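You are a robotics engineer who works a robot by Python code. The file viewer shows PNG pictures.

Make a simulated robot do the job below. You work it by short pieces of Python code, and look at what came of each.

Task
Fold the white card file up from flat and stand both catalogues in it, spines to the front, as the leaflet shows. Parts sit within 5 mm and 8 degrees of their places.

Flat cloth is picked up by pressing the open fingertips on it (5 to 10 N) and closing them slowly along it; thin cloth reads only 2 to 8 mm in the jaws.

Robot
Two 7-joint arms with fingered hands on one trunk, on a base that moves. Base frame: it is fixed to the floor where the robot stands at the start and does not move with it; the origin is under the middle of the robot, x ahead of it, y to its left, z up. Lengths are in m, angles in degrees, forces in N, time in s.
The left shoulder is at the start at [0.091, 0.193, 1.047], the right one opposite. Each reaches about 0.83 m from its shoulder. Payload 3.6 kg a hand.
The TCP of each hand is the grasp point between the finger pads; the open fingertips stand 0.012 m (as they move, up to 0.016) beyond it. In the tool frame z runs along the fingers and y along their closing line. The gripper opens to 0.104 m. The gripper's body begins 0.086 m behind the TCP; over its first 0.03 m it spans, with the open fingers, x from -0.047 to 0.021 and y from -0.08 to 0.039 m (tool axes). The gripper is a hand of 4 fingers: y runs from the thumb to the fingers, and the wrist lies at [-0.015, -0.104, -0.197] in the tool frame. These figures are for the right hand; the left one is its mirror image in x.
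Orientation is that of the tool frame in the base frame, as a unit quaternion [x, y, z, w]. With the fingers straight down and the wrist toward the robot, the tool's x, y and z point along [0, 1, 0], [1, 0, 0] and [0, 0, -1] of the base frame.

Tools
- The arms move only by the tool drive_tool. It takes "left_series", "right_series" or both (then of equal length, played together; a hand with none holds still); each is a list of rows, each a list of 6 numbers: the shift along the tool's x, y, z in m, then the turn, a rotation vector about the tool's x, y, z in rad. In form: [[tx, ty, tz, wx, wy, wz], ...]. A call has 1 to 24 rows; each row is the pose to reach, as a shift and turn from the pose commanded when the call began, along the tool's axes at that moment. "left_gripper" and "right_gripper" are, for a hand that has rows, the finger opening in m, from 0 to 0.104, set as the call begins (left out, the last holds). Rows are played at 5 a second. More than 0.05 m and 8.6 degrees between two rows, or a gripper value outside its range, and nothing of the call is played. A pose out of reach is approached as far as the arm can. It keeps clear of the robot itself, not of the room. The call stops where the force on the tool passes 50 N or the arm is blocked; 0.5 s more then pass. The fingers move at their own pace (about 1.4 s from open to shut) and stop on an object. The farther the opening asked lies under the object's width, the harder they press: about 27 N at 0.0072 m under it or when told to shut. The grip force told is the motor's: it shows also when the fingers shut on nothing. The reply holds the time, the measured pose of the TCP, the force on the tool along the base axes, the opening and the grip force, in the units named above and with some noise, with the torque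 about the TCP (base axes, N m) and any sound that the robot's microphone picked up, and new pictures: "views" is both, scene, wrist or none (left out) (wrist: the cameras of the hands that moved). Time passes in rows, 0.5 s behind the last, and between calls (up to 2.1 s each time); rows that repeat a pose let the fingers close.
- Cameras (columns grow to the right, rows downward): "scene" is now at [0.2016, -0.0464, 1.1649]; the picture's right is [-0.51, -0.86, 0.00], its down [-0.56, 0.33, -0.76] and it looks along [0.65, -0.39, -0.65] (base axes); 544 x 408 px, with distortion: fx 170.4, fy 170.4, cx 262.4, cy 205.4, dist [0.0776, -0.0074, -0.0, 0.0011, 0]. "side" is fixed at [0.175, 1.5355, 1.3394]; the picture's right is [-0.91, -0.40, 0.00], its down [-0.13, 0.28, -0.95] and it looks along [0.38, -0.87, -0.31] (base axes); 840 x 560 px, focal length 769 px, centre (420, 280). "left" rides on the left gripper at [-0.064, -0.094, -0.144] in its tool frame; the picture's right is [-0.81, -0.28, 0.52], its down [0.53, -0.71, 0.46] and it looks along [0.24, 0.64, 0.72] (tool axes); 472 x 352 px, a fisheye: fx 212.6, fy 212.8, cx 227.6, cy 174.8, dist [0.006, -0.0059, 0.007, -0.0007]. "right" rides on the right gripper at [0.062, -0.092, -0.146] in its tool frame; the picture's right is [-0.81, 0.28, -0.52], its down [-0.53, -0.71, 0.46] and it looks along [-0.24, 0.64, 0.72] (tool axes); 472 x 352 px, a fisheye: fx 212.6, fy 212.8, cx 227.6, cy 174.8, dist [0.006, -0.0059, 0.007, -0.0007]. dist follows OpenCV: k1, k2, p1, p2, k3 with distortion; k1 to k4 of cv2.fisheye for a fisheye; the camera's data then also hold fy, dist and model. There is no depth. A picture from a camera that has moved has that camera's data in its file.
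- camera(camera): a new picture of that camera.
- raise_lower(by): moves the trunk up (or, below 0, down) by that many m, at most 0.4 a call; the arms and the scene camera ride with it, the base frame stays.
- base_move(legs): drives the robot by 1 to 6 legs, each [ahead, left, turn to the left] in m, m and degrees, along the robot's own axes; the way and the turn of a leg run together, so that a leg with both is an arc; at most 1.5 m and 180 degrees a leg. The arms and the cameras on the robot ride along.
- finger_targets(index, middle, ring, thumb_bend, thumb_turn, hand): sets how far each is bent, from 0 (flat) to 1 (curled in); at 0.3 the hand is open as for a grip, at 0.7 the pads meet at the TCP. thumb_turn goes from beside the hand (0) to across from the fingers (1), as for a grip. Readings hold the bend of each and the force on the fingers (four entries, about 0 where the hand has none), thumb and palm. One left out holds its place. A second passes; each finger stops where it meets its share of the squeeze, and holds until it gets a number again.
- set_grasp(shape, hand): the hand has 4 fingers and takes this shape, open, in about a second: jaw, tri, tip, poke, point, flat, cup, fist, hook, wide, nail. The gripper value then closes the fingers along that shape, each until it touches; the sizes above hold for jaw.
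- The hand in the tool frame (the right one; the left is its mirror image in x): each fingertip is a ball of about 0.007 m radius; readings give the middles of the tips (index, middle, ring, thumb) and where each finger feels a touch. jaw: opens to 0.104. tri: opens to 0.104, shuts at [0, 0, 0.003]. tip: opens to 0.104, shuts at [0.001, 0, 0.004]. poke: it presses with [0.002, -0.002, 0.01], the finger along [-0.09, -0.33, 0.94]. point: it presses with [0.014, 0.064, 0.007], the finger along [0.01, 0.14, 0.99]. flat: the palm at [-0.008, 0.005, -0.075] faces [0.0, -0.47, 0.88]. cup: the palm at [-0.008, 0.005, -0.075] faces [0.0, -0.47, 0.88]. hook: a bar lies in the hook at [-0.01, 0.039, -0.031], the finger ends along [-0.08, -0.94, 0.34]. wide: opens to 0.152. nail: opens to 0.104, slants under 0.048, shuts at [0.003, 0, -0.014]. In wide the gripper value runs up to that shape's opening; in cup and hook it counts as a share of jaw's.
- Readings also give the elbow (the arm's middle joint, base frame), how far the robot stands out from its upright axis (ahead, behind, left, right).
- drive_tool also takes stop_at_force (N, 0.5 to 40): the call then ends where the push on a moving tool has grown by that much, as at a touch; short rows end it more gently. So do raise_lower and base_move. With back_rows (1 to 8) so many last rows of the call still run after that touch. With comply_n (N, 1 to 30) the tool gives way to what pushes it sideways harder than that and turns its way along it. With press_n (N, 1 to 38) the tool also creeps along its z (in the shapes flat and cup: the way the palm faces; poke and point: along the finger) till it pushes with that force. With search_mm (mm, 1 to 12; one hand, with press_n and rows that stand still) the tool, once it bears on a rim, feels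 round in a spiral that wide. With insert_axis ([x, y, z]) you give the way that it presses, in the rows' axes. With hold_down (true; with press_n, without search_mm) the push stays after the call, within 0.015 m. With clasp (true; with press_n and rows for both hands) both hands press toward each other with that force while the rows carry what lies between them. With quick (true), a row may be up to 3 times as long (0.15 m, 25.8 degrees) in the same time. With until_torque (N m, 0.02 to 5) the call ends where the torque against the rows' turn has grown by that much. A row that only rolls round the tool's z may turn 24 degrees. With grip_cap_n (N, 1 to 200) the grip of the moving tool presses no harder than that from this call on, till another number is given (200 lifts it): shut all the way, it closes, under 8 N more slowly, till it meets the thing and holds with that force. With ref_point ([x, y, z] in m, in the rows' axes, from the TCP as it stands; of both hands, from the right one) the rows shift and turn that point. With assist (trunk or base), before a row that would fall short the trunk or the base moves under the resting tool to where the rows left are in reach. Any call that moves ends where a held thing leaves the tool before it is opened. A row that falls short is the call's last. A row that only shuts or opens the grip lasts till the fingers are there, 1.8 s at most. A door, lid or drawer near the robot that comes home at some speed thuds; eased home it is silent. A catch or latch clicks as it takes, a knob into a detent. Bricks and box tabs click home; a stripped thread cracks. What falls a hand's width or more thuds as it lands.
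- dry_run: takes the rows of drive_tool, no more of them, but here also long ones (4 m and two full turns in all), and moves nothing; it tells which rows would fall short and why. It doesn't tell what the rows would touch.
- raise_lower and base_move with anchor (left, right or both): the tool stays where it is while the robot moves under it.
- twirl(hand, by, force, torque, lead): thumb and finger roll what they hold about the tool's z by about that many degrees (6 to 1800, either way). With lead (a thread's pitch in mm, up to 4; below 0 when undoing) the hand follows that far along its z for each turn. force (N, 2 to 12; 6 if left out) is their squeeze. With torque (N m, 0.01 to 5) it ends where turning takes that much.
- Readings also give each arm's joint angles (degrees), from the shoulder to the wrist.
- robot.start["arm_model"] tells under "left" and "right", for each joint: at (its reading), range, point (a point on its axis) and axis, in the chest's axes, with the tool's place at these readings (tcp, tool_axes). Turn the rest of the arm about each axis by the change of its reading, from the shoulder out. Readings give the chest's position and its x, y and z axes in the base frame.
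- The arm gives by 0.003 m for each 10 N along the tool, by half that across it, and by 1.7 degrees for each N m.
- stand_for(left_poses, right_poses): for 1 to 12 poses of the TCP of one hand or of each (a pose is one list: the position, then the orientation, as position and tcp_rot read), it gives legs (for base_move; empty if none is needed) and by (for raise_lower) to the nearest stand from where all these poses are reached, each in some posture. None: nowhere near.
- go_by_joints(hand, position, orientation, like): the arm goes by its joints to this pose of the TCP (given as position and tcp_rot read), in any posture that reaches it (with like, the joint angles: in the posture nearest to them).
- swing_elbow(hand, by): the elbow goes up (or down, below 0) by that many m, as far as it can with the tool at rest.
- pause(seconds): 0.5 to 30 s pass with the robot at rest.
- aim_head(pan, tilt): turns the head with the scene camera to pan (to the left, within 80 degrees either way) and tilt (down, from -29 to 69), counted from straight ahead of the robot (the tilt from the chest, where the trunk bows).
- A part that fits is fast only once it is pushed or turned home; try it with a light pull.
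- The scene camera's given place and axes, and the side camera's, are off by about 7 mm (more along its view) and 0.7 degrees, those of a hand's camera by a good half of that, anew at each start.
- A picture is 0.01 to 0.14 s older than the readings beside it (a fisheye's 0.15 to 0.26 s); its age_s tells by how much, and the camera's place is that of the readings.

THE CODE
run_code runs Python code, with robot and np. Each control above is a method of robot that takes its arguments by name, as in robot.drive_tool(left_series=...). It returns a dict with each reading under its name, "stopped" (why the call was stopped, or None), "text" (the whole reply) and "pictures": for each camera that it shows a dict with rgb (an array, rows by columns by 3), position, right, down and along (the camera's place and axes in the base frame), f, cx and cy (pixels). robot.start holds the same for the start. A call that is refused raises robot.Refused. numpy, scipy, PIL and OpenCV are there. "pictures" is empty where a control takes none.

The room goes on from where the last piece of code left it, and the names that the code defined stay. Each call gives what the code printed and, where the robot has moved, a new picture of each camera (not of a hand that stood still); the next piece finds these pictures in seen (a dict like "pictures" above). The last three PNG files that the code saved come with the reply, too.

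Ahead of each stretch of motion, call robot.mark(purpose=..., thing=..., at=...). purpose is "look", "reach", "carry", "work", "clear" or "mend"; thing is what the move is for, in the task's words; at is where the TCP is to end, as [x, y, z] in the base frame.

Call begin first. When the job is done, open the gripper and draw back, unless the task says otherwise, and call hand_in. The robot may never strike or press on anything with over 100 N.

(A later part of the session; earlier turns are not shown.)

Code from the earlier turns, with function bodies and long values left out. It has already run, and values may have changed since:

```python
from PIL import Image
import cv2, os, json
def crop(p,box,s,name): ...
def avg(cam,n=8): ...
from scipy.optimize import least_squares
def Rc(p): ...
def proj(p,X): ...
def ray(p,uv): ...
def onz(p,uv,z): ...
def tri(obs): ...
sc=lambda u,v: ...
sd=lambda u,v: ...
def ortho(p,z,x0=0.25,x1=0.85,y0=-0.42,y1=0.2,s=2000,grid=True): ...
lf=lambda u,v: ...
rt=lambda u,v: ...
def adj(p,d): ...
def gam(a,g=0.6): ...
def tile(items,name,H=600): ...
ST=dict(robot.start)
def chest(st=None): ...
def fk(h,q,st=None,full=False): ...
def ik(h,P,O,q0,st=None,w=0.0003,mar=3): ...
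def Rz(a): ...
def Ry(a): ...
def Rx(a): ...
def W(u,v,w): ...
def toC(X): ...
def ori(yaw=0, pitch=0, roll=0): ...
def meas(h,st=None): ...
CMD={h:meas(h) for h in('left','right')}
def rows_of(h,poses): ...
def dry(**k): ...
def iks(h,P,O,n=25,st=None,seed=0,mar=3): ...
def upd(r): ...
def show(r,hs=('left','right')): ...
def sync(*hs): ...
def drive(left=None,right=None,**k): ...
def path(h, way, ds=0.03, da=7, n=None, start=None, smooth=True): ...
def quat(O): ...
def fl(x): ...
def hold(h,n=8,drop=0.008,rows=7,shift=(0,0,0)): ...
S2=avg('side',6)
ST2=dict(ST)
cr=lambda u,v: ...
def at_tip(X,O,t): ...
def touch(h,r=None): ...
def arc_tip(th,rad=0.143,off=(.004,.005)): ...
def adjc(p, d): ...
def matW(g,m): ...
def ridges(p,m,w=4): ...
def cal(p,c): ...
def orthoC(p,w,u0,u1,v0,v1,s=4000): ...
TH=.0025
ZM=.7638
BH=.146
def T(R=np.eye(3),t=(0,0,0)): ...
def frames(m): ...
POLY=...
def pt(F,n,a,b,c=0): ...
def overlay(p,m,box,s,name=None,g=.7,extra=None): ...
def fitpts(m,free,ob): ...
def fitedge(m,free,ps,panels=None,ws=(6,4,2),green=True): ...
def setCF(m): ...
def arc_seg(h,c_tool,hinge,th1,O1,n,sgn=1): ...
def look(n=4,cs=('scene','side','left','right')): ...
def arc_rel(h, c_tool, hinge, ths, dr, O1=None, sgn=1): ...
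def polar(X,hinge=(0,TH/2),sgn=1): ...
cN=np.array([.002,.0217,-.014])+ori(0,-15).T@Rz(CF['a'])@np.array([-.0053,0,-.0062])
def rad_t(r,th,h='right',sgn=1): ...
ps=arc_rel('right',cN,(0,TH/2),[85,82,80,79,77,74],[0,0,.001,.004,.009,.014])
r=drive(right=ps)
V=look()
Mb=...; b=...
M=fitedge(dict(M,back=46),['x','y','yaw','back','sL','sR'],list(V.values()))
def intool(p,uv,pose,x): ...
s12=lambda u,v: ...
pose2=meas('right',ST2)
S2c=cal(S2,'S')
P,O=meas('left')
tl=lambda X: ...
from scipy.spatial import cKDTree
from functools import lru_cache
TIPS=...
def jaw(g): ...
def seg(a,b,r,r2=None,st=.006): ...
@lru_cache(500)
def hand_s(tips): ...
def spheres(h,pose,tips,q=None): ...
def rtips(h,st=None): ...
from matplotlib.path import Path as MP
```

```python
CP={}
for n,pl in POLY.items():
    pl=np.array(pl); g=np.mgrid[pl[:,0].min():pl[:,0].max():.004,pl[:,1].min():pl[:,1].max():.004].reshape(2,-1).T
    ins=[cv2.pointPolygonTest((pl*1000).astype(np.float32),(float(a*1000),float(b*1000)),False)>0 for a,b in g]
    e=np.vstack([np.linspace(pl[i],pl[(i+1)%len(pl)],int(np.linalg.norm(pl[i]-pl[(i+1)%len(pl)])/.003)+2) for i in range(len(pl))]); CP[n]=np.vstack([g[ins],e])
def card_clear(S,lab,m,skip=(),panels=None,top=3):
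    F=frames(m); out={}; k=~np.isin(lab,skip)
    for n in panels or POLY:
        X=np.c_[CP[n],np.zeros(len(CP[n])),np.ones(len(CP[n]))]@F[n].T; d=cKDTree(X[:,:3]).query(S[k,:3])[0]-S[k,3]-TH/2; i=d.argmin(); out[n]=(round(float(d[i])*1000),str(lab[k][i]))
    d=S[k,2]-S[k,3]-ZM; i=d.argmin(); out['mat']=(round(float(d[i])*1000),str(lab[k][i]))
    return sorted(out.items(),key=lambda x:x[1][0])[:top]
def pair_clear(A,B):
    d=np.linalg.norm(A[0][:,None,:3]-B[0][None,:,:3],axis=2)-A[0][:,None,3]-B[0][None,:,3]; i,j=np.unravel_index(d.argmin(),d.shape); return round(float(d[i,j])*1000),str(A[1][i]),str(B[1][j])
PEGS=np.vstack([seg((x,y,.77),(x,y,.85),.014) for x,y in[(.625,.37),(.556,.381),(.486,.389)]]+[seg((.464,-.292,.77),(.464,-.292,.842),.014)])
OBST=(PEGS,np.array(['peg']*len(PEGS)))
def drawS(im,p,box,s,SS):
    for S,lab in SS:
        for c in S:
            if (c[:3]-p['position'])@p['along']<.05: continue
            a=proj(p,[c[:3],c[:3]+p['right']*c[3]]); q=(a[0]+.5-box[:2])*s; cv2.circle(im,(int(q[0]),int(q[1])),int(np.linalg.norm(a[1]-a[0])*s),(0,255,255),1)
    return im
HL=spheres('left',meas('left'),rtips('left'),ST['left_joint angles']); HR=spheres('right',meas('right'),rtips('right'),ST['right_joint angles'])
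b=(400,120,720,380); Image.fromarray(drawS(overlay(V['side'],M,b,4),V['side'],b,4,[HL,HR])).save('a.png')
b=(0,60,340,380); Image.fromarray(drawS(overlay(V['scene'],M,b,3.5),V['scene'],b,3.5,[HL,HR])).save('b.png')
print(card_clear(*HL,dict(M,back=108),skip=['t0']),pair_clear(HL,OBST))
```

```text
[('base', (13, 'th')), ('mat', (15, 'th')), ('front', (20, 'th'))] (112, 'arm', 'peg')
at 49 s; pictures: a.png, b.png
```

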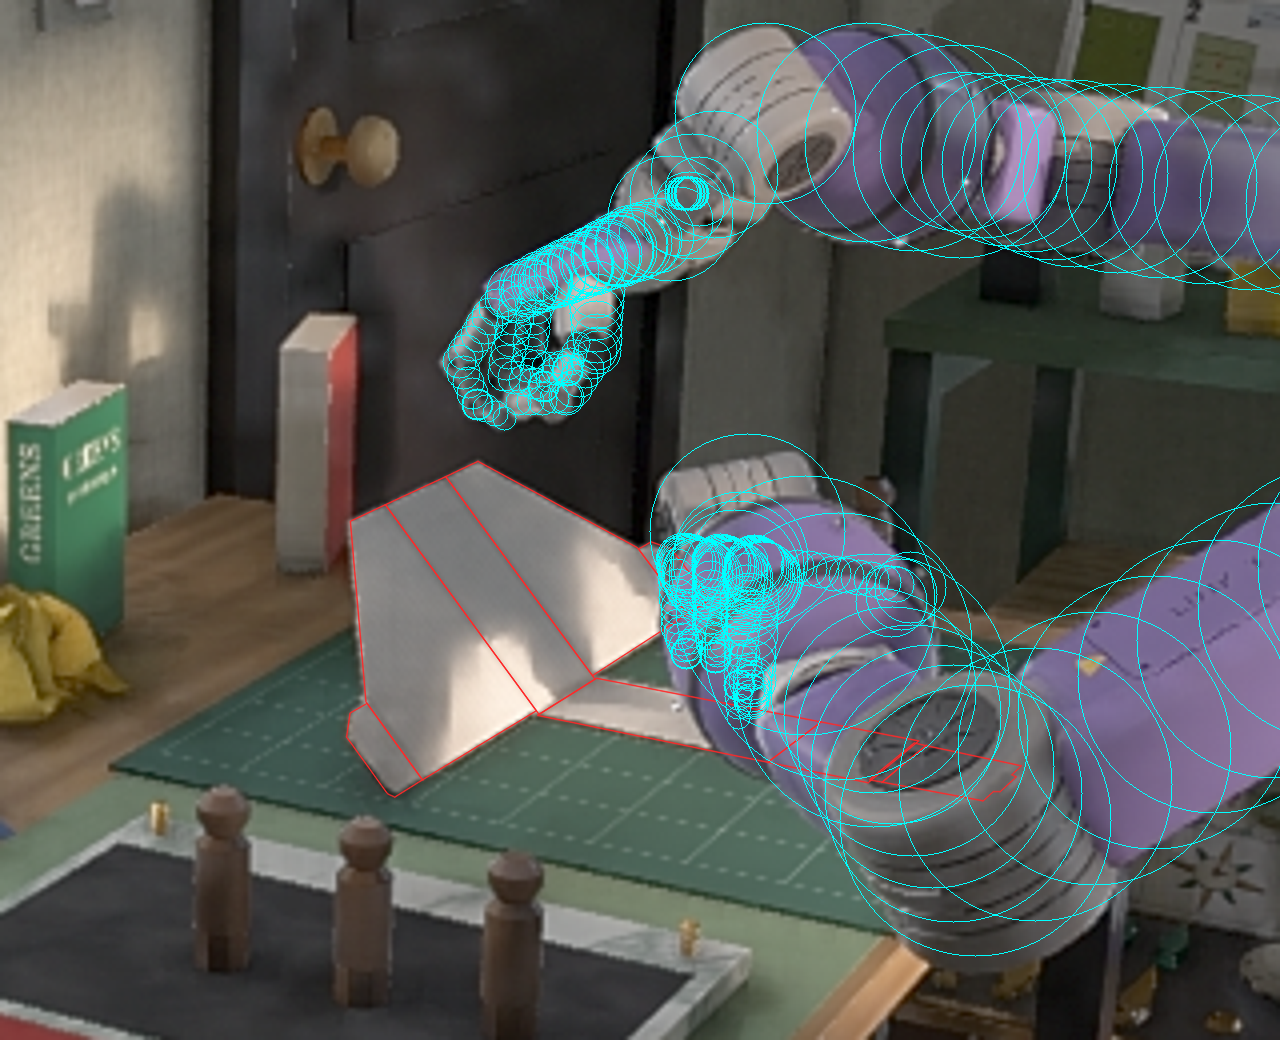

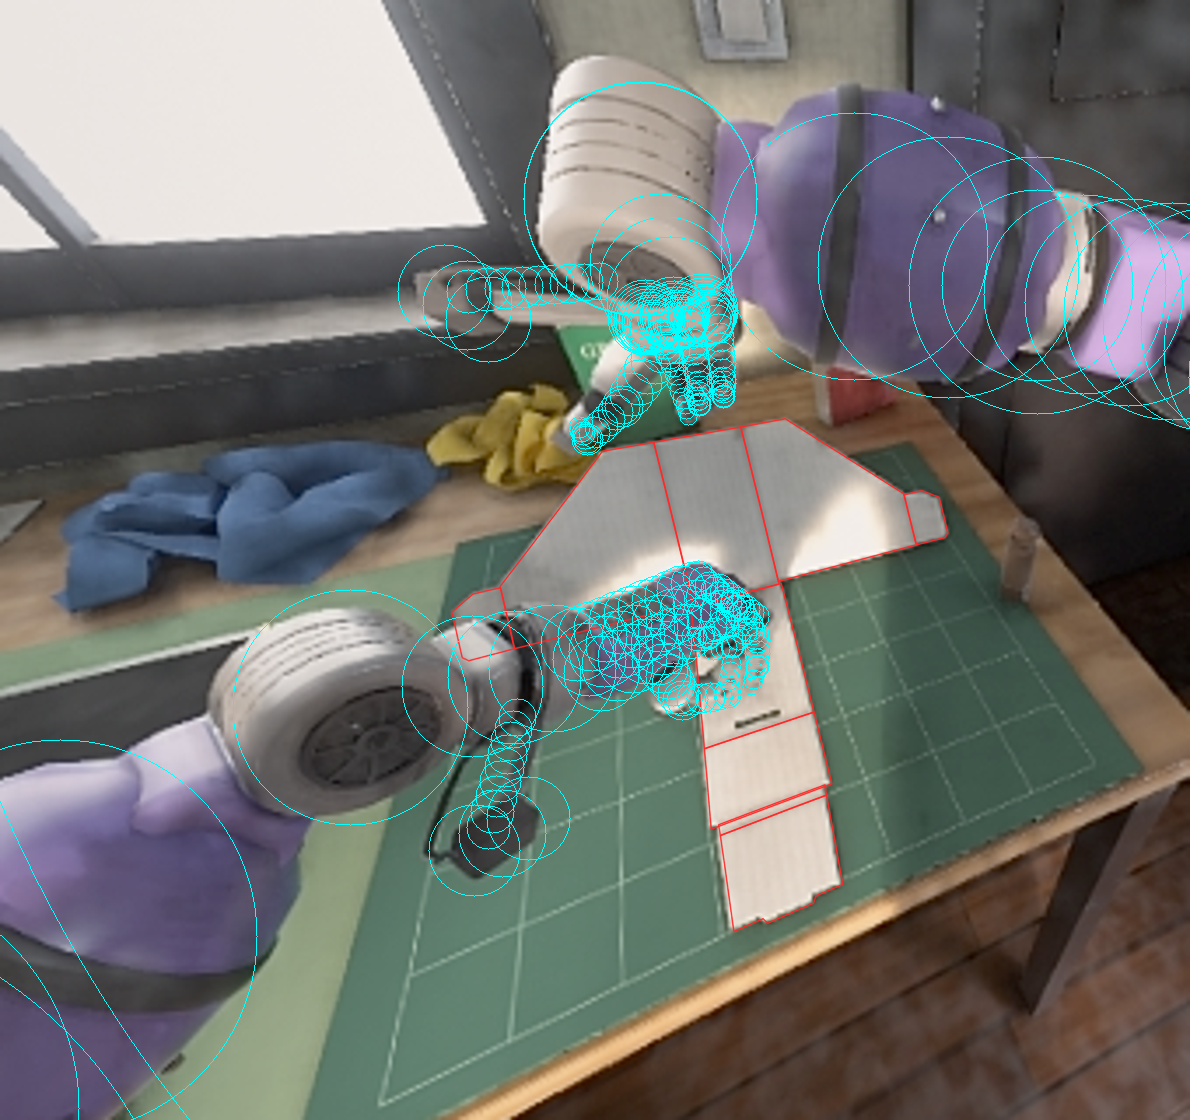

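```python
setCF(M)
tPL=np.array([-.003,.001,.003]); tPR=np.array([.003,.001,.003])
def IK(h,pose,q0=None):
    q,e,a,pts=ik(h,pose[0],pose[1],np.array(ST[h+'_joint angles'] if q0 is None else q0,float),mar=2); return q,(e<.002 and a<1),pts
out=[]
for yaw in(-80,-60,-40,-20,0):
  for pit in(15,25,35):
    for rol in(-30,-15,0,15,30):
        pose=at_tip(W(-.120,.012,.0095),ori(yaw,pit,rol),tPL); S=spheres('left',pose,TIPS['poke'])
        c=card_clear(*S,dict(M,back=145),panels=['back','sL','sR'],top=4); c=dict(c); cw=min(c[k][0] for k in('back','sL','sR'))
        mt=card_clear(*S,M,skip=['t0'],panels=['base'],top=1)[0][1][0]
        out.append((cw,mt,yaw,pit,rol,pose))
out.sort(key=lambda x:-x[0])
for o in [o for o in out if o[1]>=6][:22]:
    q,ok,pts=IK('left',o[5]); print(o[:5],ok,q.round(0),'elbow',pts[3].round(2))
```

```text
(5, 7, 0, 35, -30) True [ 29.   8. -26. 128.  13. -41.  18.] elbow [0.08 0.22 0.74]
(4, 8, 0, 35, -15) True [ 31.   5. -35. 130. -15. -51.  28.] elbow [0.09 0.2  0.74]
(4, 8, 0, 35, 0) True [ 44.  11. -54. 128. -36. -72.  45.] elbow [0.16 0.23 0.74]
(4, 6, 0, 35, 15) True [ 57.   9. -69. 121. -45. -92.  48.] elbow [0.21 0.21 0.76]
(1, 6, -20, 35, 15) True [ 52.  19. -60. 129. -29. -69.  38.] elbow [0.19 0.27 0.76]
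(-4, 8, -20, 25, 30) True [ 68.  13. -74. 123. -29. -95.  36.] elbow [0.27 0.23 0.79]
(-4, 8, -20, 35, 0) True [ 46.  21. -46. 130.  -8. -55.  31.] elbow [0.16 0.29 0.76]
(-6, 8, -40, 25, 30) True [ 61.  23. -63. 130. -15. -72.  21.] elbow [0.23 0.29 0.79]
(-6, 6, -40, 35, 15) True [ 55.  31. -54. 130.  -4. -48.  26.] elbow [0.2  0.33 0.79]
(-6, 12, 0, 25, -30) True [ 43.  21. -37. 129.   8. -54.  44.] elbow [0.15 0.29 0.76]
(-7, 8, -60, 25, 30) True [ 66.  34. -60. 129.   9. -50.   9.] elbow [0.24 0.35 0.82]
(-7, 14, 0, 25, -15) True [ 44.  12. -41. 131.  -9. -69.  39.] elbow [0.16 0.24 0.75]
(-7, 13, 0, 25, 0) True [ 53.  10. -55. 128. -23. -85.  43.] elbow [0.2  0.22 0.76]
(-7, 11, 0, 25, 15) True [ 59.   5. -64. 121. -35. -98.  41.] elbow [0.23 0.19 0.77]
(-7, 8, 0, 25, 30) True [  63.   -1.  -70.  111.  -44. -108.   36.] elbow [0.25 0.16 0.78]
(-8, 7, -20, 35, -30) True [ 48.  31. -37. 119.  47. -31.  12.] elbow [0.18 0.34 0.79]
(-9, 6, -80, 25, 30) True [ 75.  42. -63. 121.  49. -31. -23.] elbow [0.26 0.38 0.87]
(-9, 11, -60, 25, 0) True [ 80.  40. -62. 115.  67. -38. -11.] elbow [0.28 0.37 0.88]
(-9, 11, -20, 25, 15) True [ 62.  18. -62. 129. -16. -83.  35.] elbow [0.24 0.26 0.78]
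(-10, 14, -80, 15, 0) True [ 89.  32. -62. 101.  90. -58. -37.] elbow [0.32 0.33 0.89]
(-10, 11, -80, 15, 30) True [ 81.  39. -66. 123.  45. -44. -19.] elbow [0.29 0.37 0.88]
(-10, 11, -80, 25, 0) True [ 82.  33. -56. 100.  98. -53. -48.] elbow [0.3  0.34 0.87]
at 49 s; pictures: none, as the robot has not moved
```

```python
import itertools
def wall_tip(th,r,v):   # ball centre behind the back wall
    t=np.radians(th); o=.007+TH/2; return W(r*np.cos(t)+o*np.sin(t),v,TH/2+r*np.sin(t)-o*np.cos(t))
def wing_tip(m,n,r,h):
    F=frames(m); s=1 if n=='L' else -1; return pt(F,'s'+n,h,s*r,-(.007+TH/2))
def minc(S,m,skip,panels): return card_clear(*S,m,skip=skip,panels=panels,top=1)[0]
for u0,v0,yaw,pit,rol in [(-.18,.015,-65,20,0),(-.18,.015,-80,25,0),(-.18,.015,-65,25,15),(-.225,.01,-80,25,0)]:
    pose=at_tip(W(u0,v0,.0095),ori(yaw,pit,rol),tPL); q,ok,pts=IK('left',pose); SL_=spheres('left',pose,TIPS['poke'],q)
    print('LEFT',u0,yaw,pit,rol,ok,q.round(0),pts[3].round(2),'wall',minc(SL_,dict(M,back=147),['t0'],['back','sL','sR']),'wing',min((minc(SL_,dict(M,back=85,sR=a),['t0'],['sR','eR']) for a in range(90,150,10)),key=lambda x:x[1][0]))
    for nm,X,m,pn in [('back',wall_tip(146,.125,-.015),dict(M,back=146),['back','sL','sR']),('wing',wing_tip(dict(M,back=87,sR=143),'R',.12,.042),dict(M,back=87,sR=143),['back','sL','sR','eR'])]:
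        out=[]
        for y,p_,r_ in itertools.product((30,50,70,90,110),(0,15,30),(-30,-15,0,15)):
            ps=at_tip(X,ori(y,p_,r_),tPR); S=spheres('right',ps,TIPS['poke']); c=minc(S,m,['t0'],pn); pc=pair_clear(S,SL_)
            out.append((min(c[1][0]*3,pc[0]),c,pc,(y,p_,r_),ps))
        out.sort(key=lambda x:-x[0])
        for o in out[:4]:
            qq,ok,pts=IK('right',o[4]); print('  ',nm,o[1:4],ok,qq.round(0))
```

```text
LEFT -0.18 -65 20 0 True [ 80.  44. -63. 125.  66. -44.  -7.] [0.27 0.39 0.89] wall ('back', (13, 'f2')) wing ('eR', (-9, 'f2'))
   back (('back', (13, 'f0')), (46, 't0', 'f2'), (70, 0, 15)) True [ 99.  48. -58. 106.  94. -70.  -4.]
   back (('back', (13, 'f0')), (45, 'f0', 'f2'), (90, 15, 15)) True [ 95.  47. -56.  95. 114. -70. -39.]
   back (('back', (13, 'f0')), (46, 'f0', 'f2'), (110, 30, 15)) True [ 95.  37. -54.  75. 130. -88. -67.]
   back (('back', (12, 'th')), (46, 't0', 'f2'), (50, 0, 15)) True [103.  54. -67. 117.  81. -61.  25.]
   wing (('sR', (2, 'f2')), (11, 'palm', 'f2'), (110, 15, -30)) True [102.  49. -77. 111.  93. -34. -57.]
   wing (('sR', (1, 'f0')), (6, 'palm', 'f2'), (90, 30, -30)) True [105.  55. -93. 121.  11. -15.  35.]
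   wing (('sR', (1, 'f0')), (7, 'palm', 'palm'), (110, 0, -30)) True [106.  44. -77. 113.  76. -49. -42.]
   wing (('sR', (0, 'f2')), (18, 'palm', 'f2'), (110, 30, -30)) True [ 90.  51. -68. 107. 120. -29. -83.]
LEFT -0.18 -80 25 0 True [ 78.  41. -58. 114.  94. -48. -42.] [0.27 0.38 0.87] wall ('back', (12, 'f2')) wing ('eR', (-10, 'f2'))
   back (('back', (13, 'f0')), (43, 't0', 'f2'), (70, 0, 15)) True [ 99.  48. -58. 106.  94. -70.  -4.]
   back (('back', (13, 'f0')), (42, 'f0', 'f2'), (90, 15, 15)) True [ 95.  47. -56.  95. 114. -70. -39.]
   back (('back', (13, 'f0')), (43, 'f0', 'f2'), (110, 30, 15)) True [ 95.  37. -54.  75. 130. -88. -67.]
   back (('back', (12, 'th')), (43, 't0', 'f2'), (50, 0, 15)) True [103.  54. -67. 117.  81. -61.  25.]
   wing (('sR', (2, 'f2')), (9, 'palm', 'palm'), (110, 15, -30)) True [102.  49. -77. 111.  93. -34. -57.]
   wing (('sR', (1, 'f0')), (5, 'palm', 'f2'), (90, 30, -30)) True [105.  55. -93. 121.  11. -15.  35.]
   wing (('sR', (1, 'f0')), (3, 'palm', 'palm'), (110, 0, -30)) True [106.  44. -77. 113.  76. -49. -42.]
   wing (('sR', (0, 'f2')), (16, 'palm', 'f2'), (110, 30, -30)) True [ 90.  51. -68. 107. 120. -29. -83.]
LEFT -0.18 -65 25 15 True [ 65.  43. -56. 134.  39. -44.  -2.] [0.23 0.39 0.84] wall ('mat', (11, 'th')) wing ('eR', (-2, 'f2'))
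   back (('back', (13, 'f0')), (56, 't0', 'f2'), (70, 0, 15)) True [ 99.  48. -58. 106.  94. -70.  -4.]
   back (('back', (13, 'f0')), (56, 't0', 'f2'), (90, 15, 15)) True [ 95.  47. -56.  95. 114. -70. -39.]
   back (('back', (13, 'f0')), (56, 't0', 'f2'), (110, 30, 15)) True [ 95.  37. -54.  75. 130. -88. -67.]
   back (('back', (12, 'th')), (56, 't0', 'f2'), (50, 0, 15)) True [103.  54. -67. 117.  81. -61.  25.]
   wing (('sR', (2, 'f2')), (31, 'palm', 'f2'), (110, 15, -30)) True [102.  49. -77. 111.  93. -34. -57.]
   wing (('sR', (1, 'f0')), (25, 'palm', 'f2'), (90, 30, -30)) True [105.  55. -93. 121.  11. -15.  35.]
   wing (('sR', (1, 'f0')), (27, 'palm', 'f2'), (110, 0, -30)) True [106.  44. -77. 113.  76. -49. -42.]
   wing (('sR', (0, 'f2')), (38, 'palm', 'f2'), (110, 30, -30)) True [ 90.  51. -68. 107. 120. -29. -83.]
LEFT -0.225 -80 25 0 True [ 77.  47. -62. 124.  89. -43. -35.] [0.25 0.4  0.88] wall ('mat', (13, 'th')) wing ('mat', (13, 'th'))
   back (('back', (13, 'f0')), (81, 't0', 'f2'), (70, 0, 15)) True [ 99.  48. -58. 106.  94. -70.  -4.]
   back (('back', (13, 'f0')), (80, 'f0', 'f2'), (90, 15, 15)) True [ 95.  47. -56.  95. 114. -70. -39.]
   back (('back', (13, 'f0')), (80, 'f0', 'f2'), (110, 30, 15)) True [ 95.  37. -54.  75. 130. -88. -67.]
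   back (('back', (12, 'th')), (78, 'th', 'f2'), (50, 0, 15)) True [103.  54. -67. 117.  81. -61.  25.]
   wing (('sR', (2, 'f2')), (48, 'palm', 'palm'), (110, 15, -30)) True [102.  49. -77. 111.  93. -34. -57.]
   wing (('sR', (1, 'f0')), (40, 'palm', 'f2'), (90, 30, -30)) True [105.  55. -93. 121.  11. -15.  35.]
   wing (('sR', (1, 'f0')), (43, 'palm', 'palm'), (110, 0, -30)) True [106.  44. -77. 113.  76. -49. -42.]
   wing (('sR', (0, 'f2')), (54, 'palm', 'f2'), (110, 30, -30)) True [ 90.  51. -68. 107. 120. -29. -83.]
at 49 s; pictures: none, as the robot has not moved
```

```python
def check(h,poses,tips,ms=None,other=None,skip=('t0',),panels=None,q0=None,every=1,obst=None):
    q=q0
    for i,ps in enumerate(poses):
        q,ok,pts=IK(h,ps,q)
        if i%every and i!=len(poses)-1 and ok: continue
        tp=tips[i] if np.ndim(tips)==3 else tips
        S=spheres(h,ps,tp,q); m=ms[i] if isinstance(ms,list) else (ms or M)
        o=other[i] if isinstance(other,list) else other
        print(i,'OK' if ok else 'NO',q.round(0).astype(int),card_clear(*S,m,skip=skip,panels=panels,top=2),pair_clear(S,o) if o is not None else '',pair_clear(S,obst or OBST)[0])
    return q
sync('left','right')
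OL=ori(-65,25,12); HOLD_L=at_tip(W(-.183,.018,.0095),OL,tPL); SLh=spheres('left',HOLD_L,TIPS['poke'],IK('left',HOLD_L)[0])
def back_pose(th):
    t=np.radians(th); a=W(BH*np.cos(t)+.0098,-.012,TH/2+BH*np.sin(t)-.013); b=wall_tip(th,.131,-.012); s=np.clip((th-85)/25,0,1); k=np.clip((th-46)/80,0,1)
    return at_tip(a*(1-s)+b*s,ori(25+40*k,8-8*k,12*k),tPR)
ths=list(np.arange(46,143.1,6.06)); PB=[back_pose(t) for t in ths]
pre=path('right',[at_tip(W(.105,-.008,.142),ori(15,6,0),tPR),at_tip(W(.124,-.012,.118),ori(23,8,0),tPR),at_tip(W(.123,-.012,.093),ori(25,8,0),tPR)],ds=.016)
q=check('right',pre,TIPS['poke'],M,SLh,skip=(),every=2)
check('right',PB,TIPS['poke'],[dict(M,back=t) for t in ths],SLh,q0=q,every=2)
pl=path('left',[(CMD['left'][0]+[0,0,.02],CMD['left'][1]),(HOLD_L[0]+[0.01,0,.024],OL),(HOLD_L[0]+[0,0,.01],OL)],n=len(pre)); print(len(pre))
r=dry(left=pl,right=pre)
```

```text
0 OK [122  32 -76  98  50 -89  69] [('back', (57, 'f0')), ('sL', (66, 'f0'))] (173, 'th', 'f2') 152
2 OK [121  33 -76  92  51 -81  60] [('back', (37, 't0')), ('sR', (48, 't0'))] (195, 'cam', 'f2') 150
4 OK [121  33 -75  85  54 -73  49] [('back', (27, 't0')), ('sR', (37, 't0'))] (209, 'cam', 'f2') 146
6 OK [118  34 -75  81  56 -64  38] [('back', (17, 't0')), ('sR', (27, 't0'))] (203, 'cam', 'f2') 127
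8 OK [115  34 -75  80  56 -59  35] [('back', (-3, 'th')), ('sR', (9, 'th'))] (186, 'cam', 'f2') 106
0 OK [115  36 -75  84  55 -60  37] [('back', (6, 'th')), ('sR', (14, 'th'))] (178, 'cam', 'f2') 106
2 OK [116  39 -73  88  63 -60  30] [('back', (6, 'th')), ('sR', (12, 'th'))] (185, 'cam', 'f2') 120
4 OK [116  42 -72  91  71 -62  24] [('back', (4, 'th')), ('sR', (9, 'th'))] (191, 'cam', 'f2') 130
6 OK [116  44 -70  95  77 -63  19] [('back', (3, 'th')), ('sR', (6, 'th'))] (180, 'th', 'f2') 137
8 OK [115  46 -69  99  83 -64  14] [('back', (2, 'th')), ('sR', (4, 'th'))] (156, 'th', 'f2') 140
10 OK [114  47 -68 101  88 -65   9] [('back', (2, 'th')), ('sR', (3, 'th'))] (134, 't0', 'f2') 139
12 OK [113  48 -68 103  93 -66   4] [('back', (6, 'th')), ('sR', (6, 'th'))] (108, 't0', 'f2') 134
14 OK [111  49 -68 106  94 -66   2] [('back', (10, 'th')), ('sR', (10, 'th'))] (82, 't0', 'f2') 125
16 OK [108  51 -69 111  92 -63   5] [('back', (13, 'f0')), ('sR', (14, 'th'))] (59, 't0', 'f2') 117
9
every row is in reach
left fingertips at the last pose, as now bent (base frame): [[0.411, -0.022, 0.774], [0.409, -0.006, 0.82], [0.421, 0.005, 0.829], [0.398, -0.013, 0.812]]
right fingertips at the last pose, as now bent (base frame): [[0.728, -0.114, 0.876], [0.701, -0.132, 0.906], [0.701, -0.148, 0.913], [0.672, -0.063, 0.898]]
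at 49 s; pictures: scene, side
```

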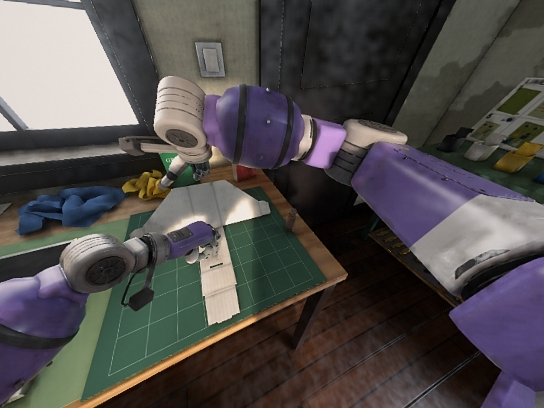

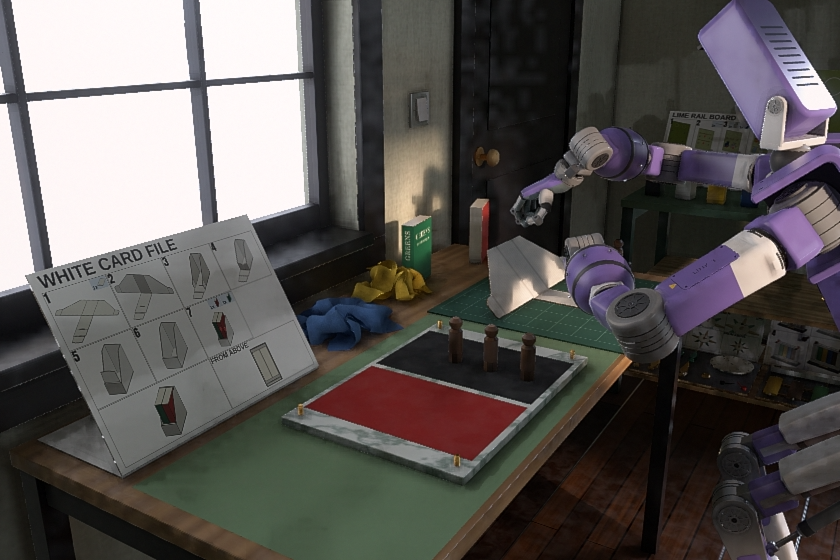

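```python
def back_pose(th):
    t=np.radians(th); a=W(BH*np.cos(t)+.0095,-.012,TH/2+BH*np.sin(t)-.011); b=wall_tip(th,.133,-.012); s=np.clip((th-85)/25,0,1); k=np.clip((th-46)/70,0,1)
    return at_tip(a*(1-s)+b*s,ori(28+37*k,3-3*k,3+10*k),tPR)
pre=path('right',[at_tip(W(.105,-.008,.142),ori(15,4,0),tPR),at_tip(W(.122,-.012,.118),ori(26,3,3),tPR),at_tip(W(.119,-.012,.096),ori(28,3,3),tPR)],n=9)
robot.mark(purpose='reach',thing='rear of the back wall and the front panel',at=fl(pre[-1][0]))
upd(robot.set_grasp(shape='poke',hand='right'))
r=drive(left=pl,right=pre); show(r)
robot.mark(purpose='work',thing='hold down the white card file',at=fl(HOLD_L[0]))
r=hold('left',15,drop=.008,rows=6); show(r); print(r['right_fingertips'],r['left_fingertips'])
```

```text
t 53.6 stopped: None {}
left tcp(card) [-0.1825  0.0221  0.0146] cmd-meas [ 0.0006 -0.0009  0.0077] ang 0.4 F(card) [ 0.   0.5 -0.2] gap 0.0 grip 0.1 ff [0.1, 0.0, 0.0, 0.1, 0.0, 0.0]
   tips(card) [[-0.1849, 0.0208, 0.0106], [-0.1932, 0.0429, 0.0568], [-0.1837, 0.0555, 0.0651], [-0.2033, 0.0329, 0.0486]] q [71.0, 46.4, -60.4, 133.0, 43.8, -40.9, 0.3]
right tcp(card) [ 0.1197 -0.0147  0.0988] cmd-meas [-0.0003 -0.0006 -0.    ] ang 0.3 F(card) [-0.4 -0.2 -0.5] gap 0.0001 grip 0.0 ff [0.0, 0.1, 0.0, 0.0, 0.1, 0.0]
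   tips(card) [[0.1198, -0.0121, 0.0964], [0.1193, -0.028, 0.1449], [0.1236, -0.0439, 0.1526], [0.1132, -0.0131, 0.1397]] q [116.5, 32.7, -73.8, 74.3, 66.1, -60.8, 25.7]
t 55.3 stopped: None {}
left tcp(card) [-0.1847  0.022   0.0127] cmd-meas [0. 0. 0.] ang 0.0 F(card) [-3.1  2.3 16.6] gap 0.0 grip 0.1 ff [16.5, 0.0, 0.0, 0.1, 0.0, 0.0]
   tips(card) [[-0.1847, 0.019, 0.0102], [-0.1956, 0.0432, 0.0547], [-0.1861, 0.0559, 0.0629], [-0.2056, 0.0332, 0.0464]] q [70.2, 46.6, -60.5, 132.5, 43.5, -39.2, -0.6]
right tcp(card) [ 0.1191 -0.0151  0.0992] cmd-meas [ 0.0004 -0.0002 -0.0004] ang 0.3 F(card) [-0.4  0.   0.1] gap 0.0001 grip 0.1 ff [0.1, 0.0, 0.1, 0.0, 0.0, 0.0]
   tips(card) [[0.1192, -0.0126, 0.0968], [0.1185, -0.0285, 0.1452], [0.1228, -0.0444, 0.153], [0.1124, -0.0135, 0.1401]] q [116.5, 32.7, -73.8, 74.3, 66.1, -60.8, 25.7]
[[0.0021, 0.0011, 0.0026], [-0.0091, -0.0042, -0.0469], [-0.0247, -0.0073, -0.0557], [0.0067, -0.0029, -0.0408]] [[-0.002, 0.0014, 0.0031], [0.0089, -0.0036, -0.0473], [0.0247, -0.0069, -0.0549], [-0.0061, -0.0027, -0.0407]]
at 55 s; pictures: scene, right, left, side
```

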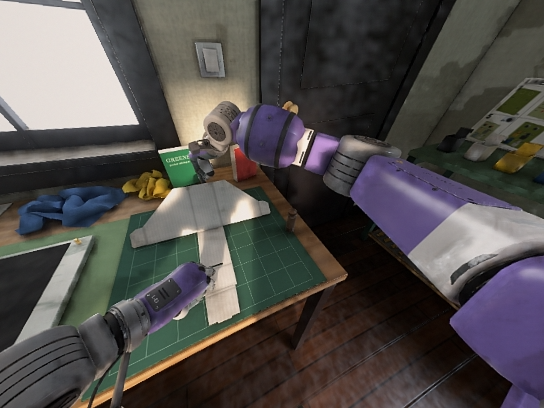

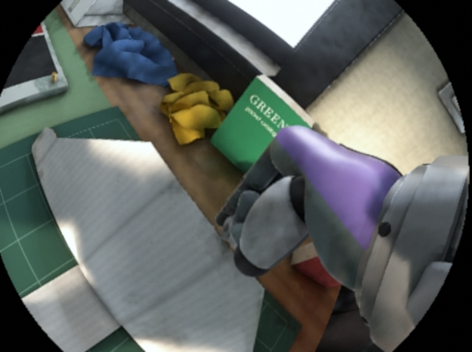

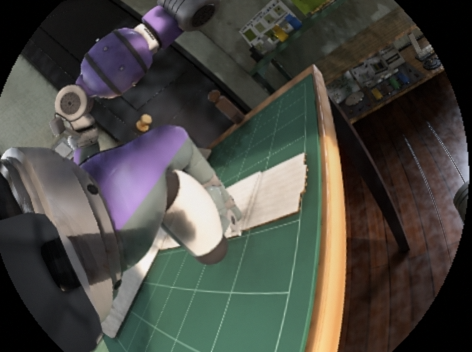

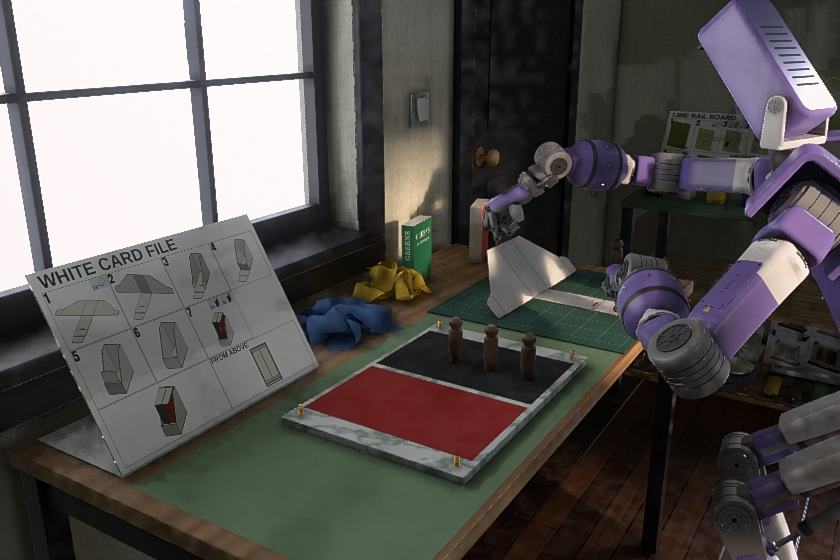

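```python
def hold(h,n=8,drop=0.008,rows=7,shift=(0,0,0)):
    p,O=CMD[h]; p2=p+np.array([0,0,-drop])+np.array(shift)
    r=drive(**{h:[(p2,O)]*rows},press_n=n,hold_down=True,insert_axis=fl(O.T@np.array([0,0,-1.])))
    CMD[h]=(np.r_[p2[:2],meas(h)[0][2]-.00048*r[h+'_ft_force'][2]],O); return r
CMD['left']=(np.r_[HOLD_L[0][:2],meas('left')[0][2]-.0077],OL)
robot.mark(purpose='work',thing='over-fold the back wall',at=fl(back_pose(143)[0]))
r=drive(right=[back_pose(t) for t in [48,53,59,66,74,82,90,98,106,112]]); show(r,['right']); print(touch('right',r),rad_t(r,112))
if r['right_finger forces'][0]<3 and not r['stopped']:
    r=drive(right=[back_pose(t) for t in np.linspace(112,143,7)[1:]],stop_at_force=4); show(r); print(touch('right',r),rad_t(r,143))
V=look(3)
Mb=fitedge(dict(M,back=143),['x','y','yaw','back','sL','sR'],list(V.values()))
overlay(V['side'],Mb,(470,200,660,340),6,'a.png'); overlay(V['scene'],Mb,(110,140,310,340),5,'b.png');
```

```text
t 58.4 stopped: None {}
right tcp(card) [-0.0403 -0.0145  0.1311] cmd-meas [ 0.0009 -0.     -0.0012] ang 0.4 F(card) [ 0.2 -0.5  0.5] gap 0.0001 grip 0.0 ff [0.4, 0.1, 0.0, 0.0, 0.0, 0.1]
   tips(card) [[-0.0421, -0.0124, 0.129], [-0.0253, -0.0268, 0.175], [-0.0114, -0.0373, 0.1802], [-0.0396, -0.018, 0.1724]] q [113.4, 45.5, -65.9, 96.7, 96.3, -69.8, -0.6]
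[[-0.0482, -0.0125, 0.1264], None, None, None] (0.39, -0.36)
t 60.6 stopped: stopped in row 4 (right hand): the force on the tool changed by as much as was asked; the commanded pose now lies on the row's line, as far along as the tool got {}
left tcp(card) [-0.1838  0.0224  0.0111] cmd-meas [ 0.0019 -0.0012 -0.0061] ang 0.4 F(card) [ 0.2 -0.3 14.3] gap 0.0 grip 0.1 ff [14.0, 0.0, 0.1, 0.0, 0.1, 0.1]
   tips(card) [[-0.1845, 0.0207, 0.0078], [-0.1947, 0.0436, 0.0531], [-0.1853, 0.0562, 0.0613], [-0.2048, 0.0335, 0.0448]] q [70.4, 46.6, -60.3, 132.8, 43.4, -39.6, -0.3]
right tcp(card) [-0.0673 -0.0146  0.1169] cmd-meas [0. 0. 0.] ang 0.0 F(card) [0.3 0.2 1.8] gap 0.0001 grip 0.2 ff [1.7, 0.1, 0.0, 0.1, 0.1, 0.0]
   tips(card) [[-0.0696, -0.0134, 0.1144], [-0.0517, -0.0267, 0.1606], [-0.0375, -0.0368, 0.1657], [-0.0663, -0.0184, 0.1582]] q [110.5, 48.1, -65.5, 103.0, 95.8, -68.1, 0.7]
[[-0.0739, -0.0125, 0.1096], None, None, None] (0.88, -1.59)
edges [121, 58, 23, 94] med 0.49 {'x': 0.5914, 'y': -0.0837, 'yaw': -10.3, 'back': 134.7, 'sL': -3.2, 'sR': -2.6}
at 61 s; pictures: scene, right, side, a.png, b.png
```

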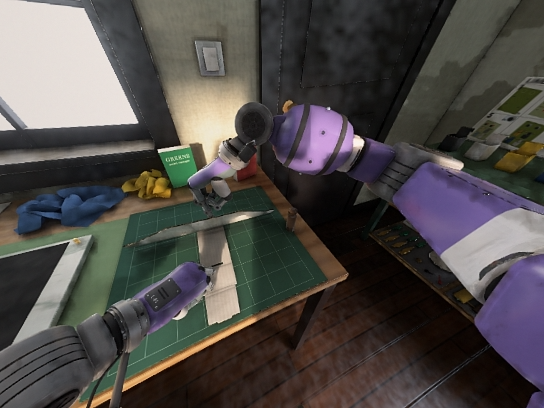

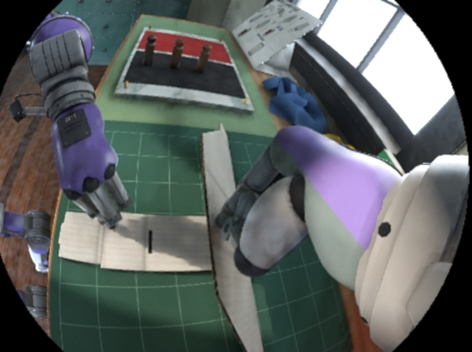

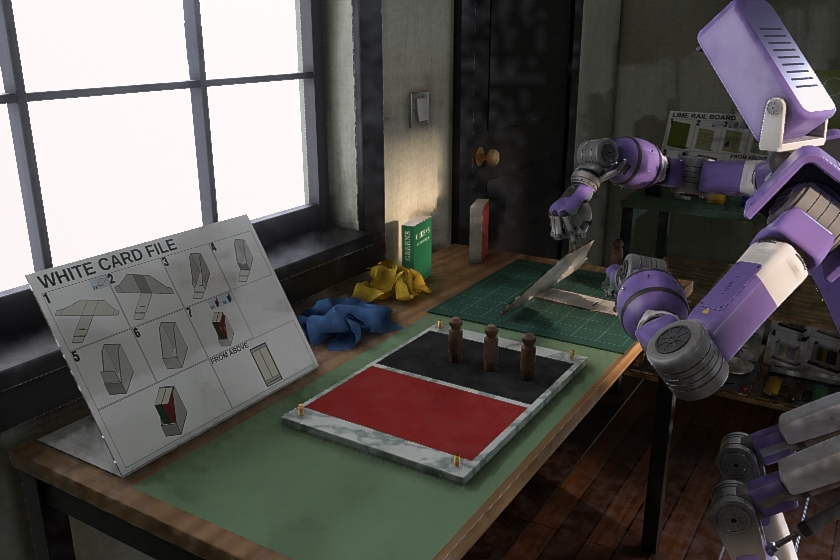

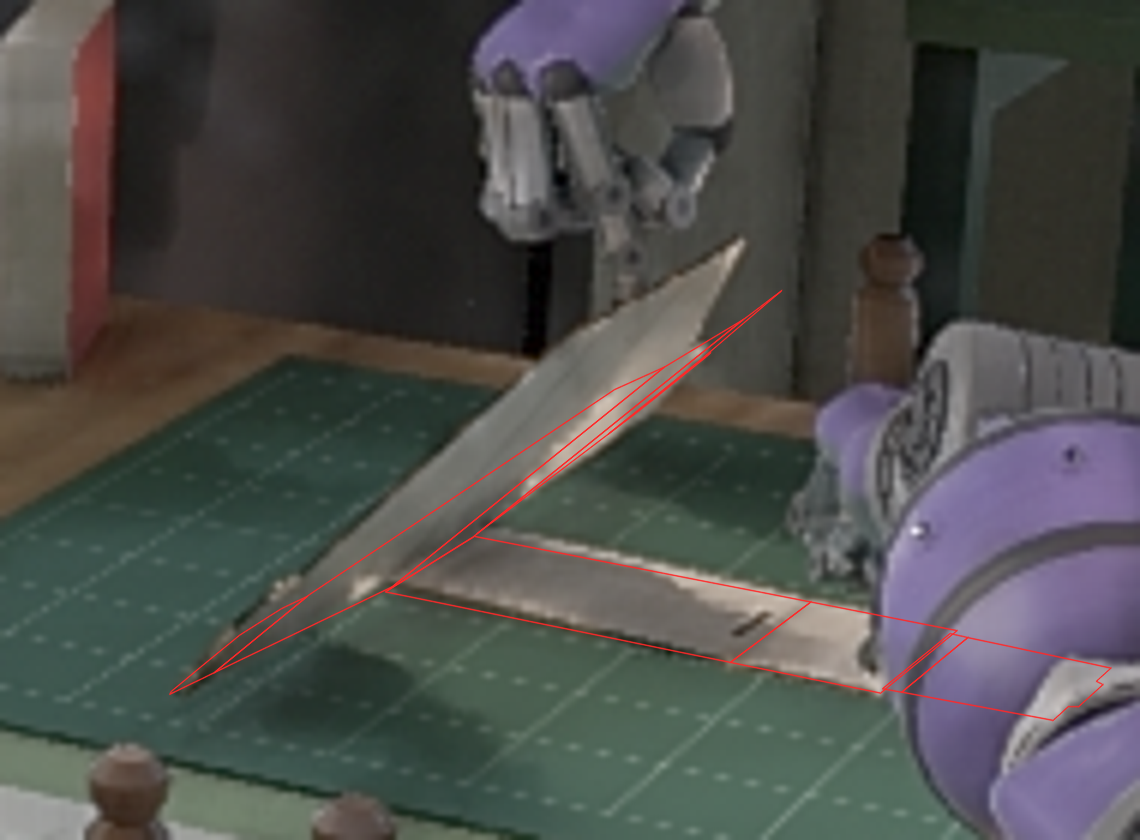

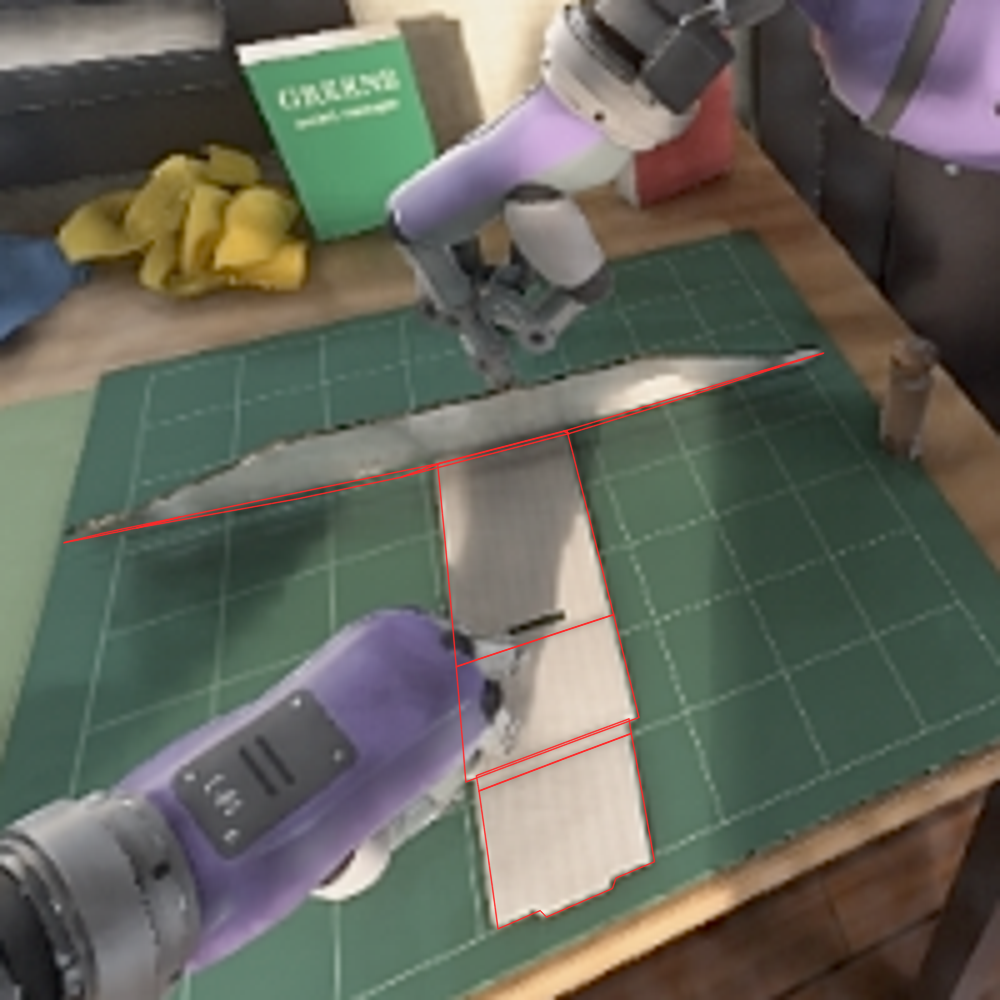

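```python
print([l for l in r['text'].split('\n') if ':' not in l or 'sound' in l or 'hear' in l or 'micro' in l]); print(set(r.keys())-set(robot.start.keys()))
robot.mark(purpose='work',thing='ease the back wall back',at=fl(back_pose(90)[0]))
r=drive(right=[back_pose(t) for t in [121,117,111,104,97,92,90,90,90,90]]); show(r,['right']); print(touch('right',r),rad_t(r,90),r.get('right_mean force'))
V=look(3)
Mb=fitedge(dict(M,back=90),['x','y','yaw','back','sL','sR'],list(V.values()))
overlay(V['side'],Mb,(470,200,660,340),6,'a.png');
```

```text
[]
{"right joints allow a turn about the tool's z of", 'right_touch', 'left_touch', 'stopped in row 4 (right hand)', 'left_still pressing with'}
t 62.8 stopped: None {}
right tcp(card) [ 0.0098 -0.0154  0.1385] cmd-meas [ 0.0015  0.0004 -0.0002] ang 0.6 F(card) [-0.3 -0.4  0. ] gap 0.0001 grip 0.0 ff [0.1, 0.1, 0.0, 0.0, 0.0, 0.1]
   tips(card) [[0.009, -0.0131, 0.1356], [0.02, -0.0294, 0.1832], [0.0311, -0.0424, 0.1893], [0.0078, -0.018, 0.1798]] q [115.1, 42.6, -65.9, 91.2, 87.4, -68.7, 7.6]
[] (0.19, -0.25) [0.32, 0.35, 0.19]
edges [160, 122, 53, 161] med 0.25 {'x': 0.5913, 'y': -0.0831, 'yaw': -10.3, 'back': 89.1, 'sL': -1.4, 'sR': -1.0}
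at 63 s; pictures: scene, right, side, a.png
```

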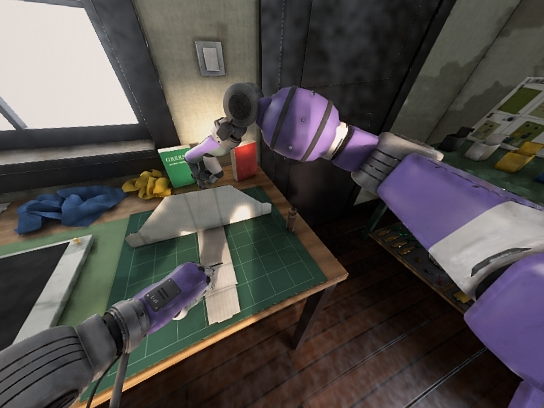

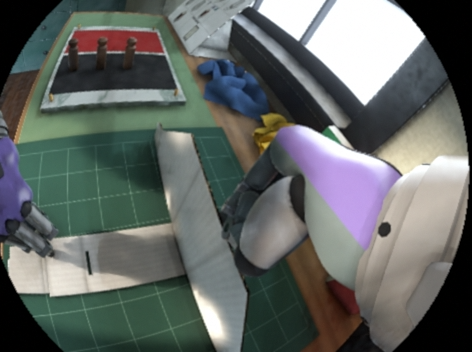

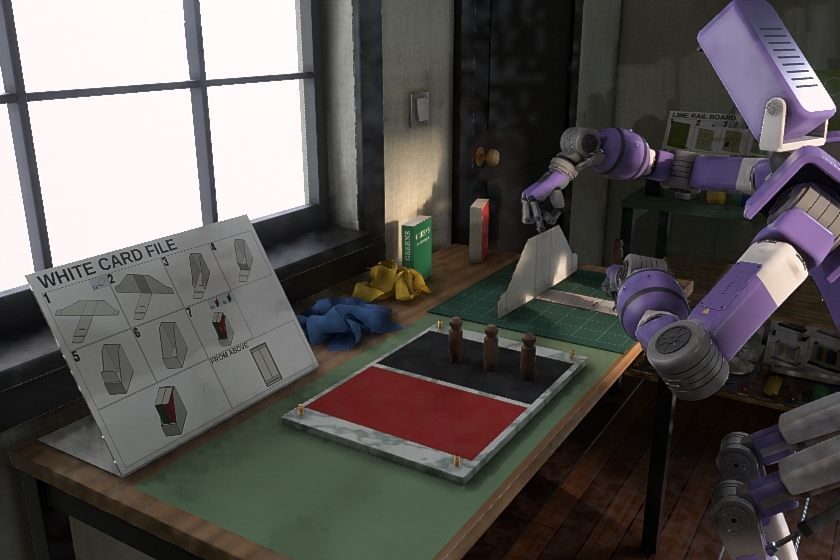

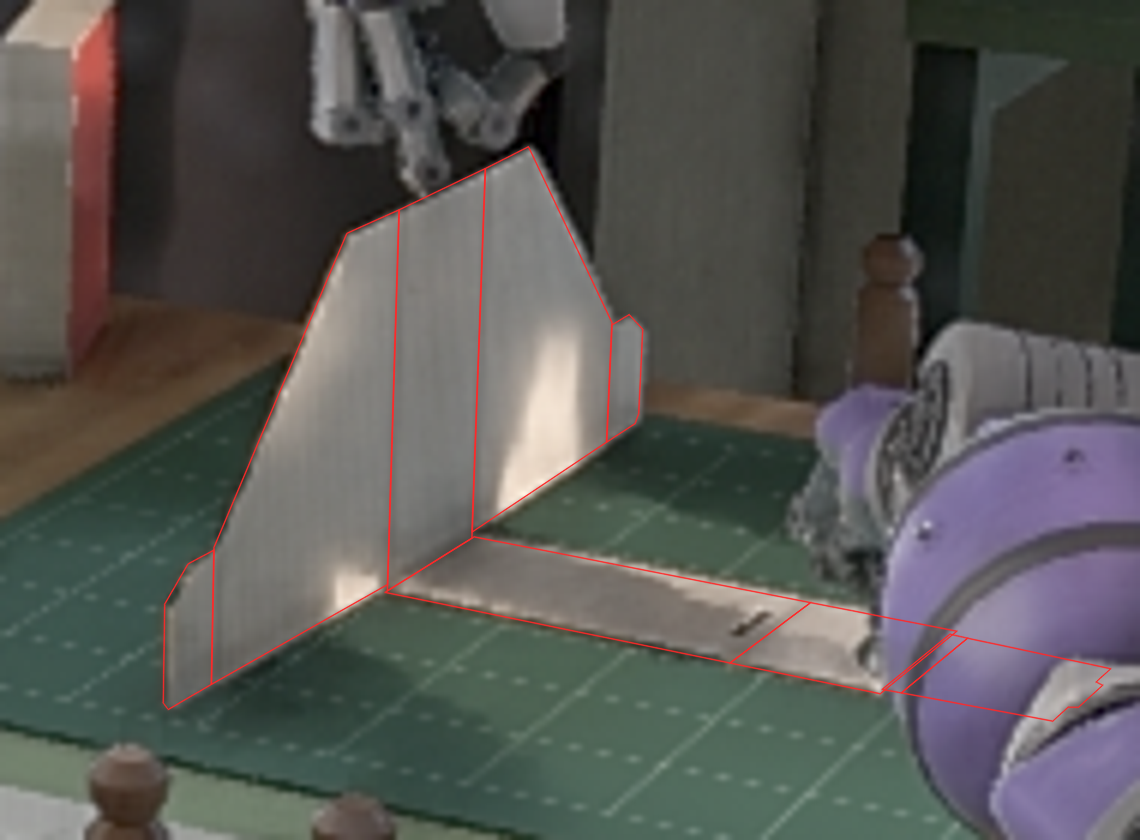

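```python
M=dict(Mb); sync('right')
end=at_tip(W(.075,-.10,.135),ori(45,5,5),tPR)
robot.mark(purpose='reach',thing='right side of the white card file',at=fl(end[0]))
O=CMD['right'][1]
pr=[at_tip(W(u,v_,w),ori(y,1,9),tPR) for u,v_,w,y in [(.013,-.014,.1355,51),(.019,-.016,.135,51),(.026,-.02,.134,50),(.034,-.026,.133,50),(.043,-.035,.131,49),(.052,-.048,.13,48),(.061,-.064,.13,47),(.069,-.082,.132,46)]]+[end]
r=drive(right=pr); show(r,['right'])
V=look(3)
for b in (60,75,88): Mb=fitedge(dict(M,back=b),['back','sL','sR'],list(V.values()),panels=['back','sL','sR','eL','eR'])
overlay(V['side'],Mb,(470,200,660,340),6,'a.png');
```

```text
t 65.6 stopped: None {}
right tcp(card) [ 0.0766 -0.1035  0.1359] cmd-meas [-0.0001  0.0004  0.0017] ang 0.1 F(card) [-0.   0.7  0.8] gap 0.0001 grip 0.1 ff [0.0, 0.0, 0.1, 0.1, 0.0, 0.1]
   tips(card) [[0.0764, -0.1013, 0.133], [0.0801, -0.1186, 0.1813], [0.089, -0.1328, 0.1884], [0.0697, -0.1059, 0.1767]] q [113.3, 49.1, -63.6, 83.1, 87.2, -64.1, -3.4]
edges [99, 68, 33, 91] med 0.25 {'back': 57.1, 'sL': -1.1, 'sR': -0.2}
edges [98, 68, 34, 91] med 0.25 {'back': 57.0, 'sL': -1.1, 'sR': -0.2}
edges [99, 68, 33, 91] med 0.25 {'back': 57.1, 'sL': -1.1, 'sR': -0.2}
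at 66 s; pictures: scene, right, side, a.png
```

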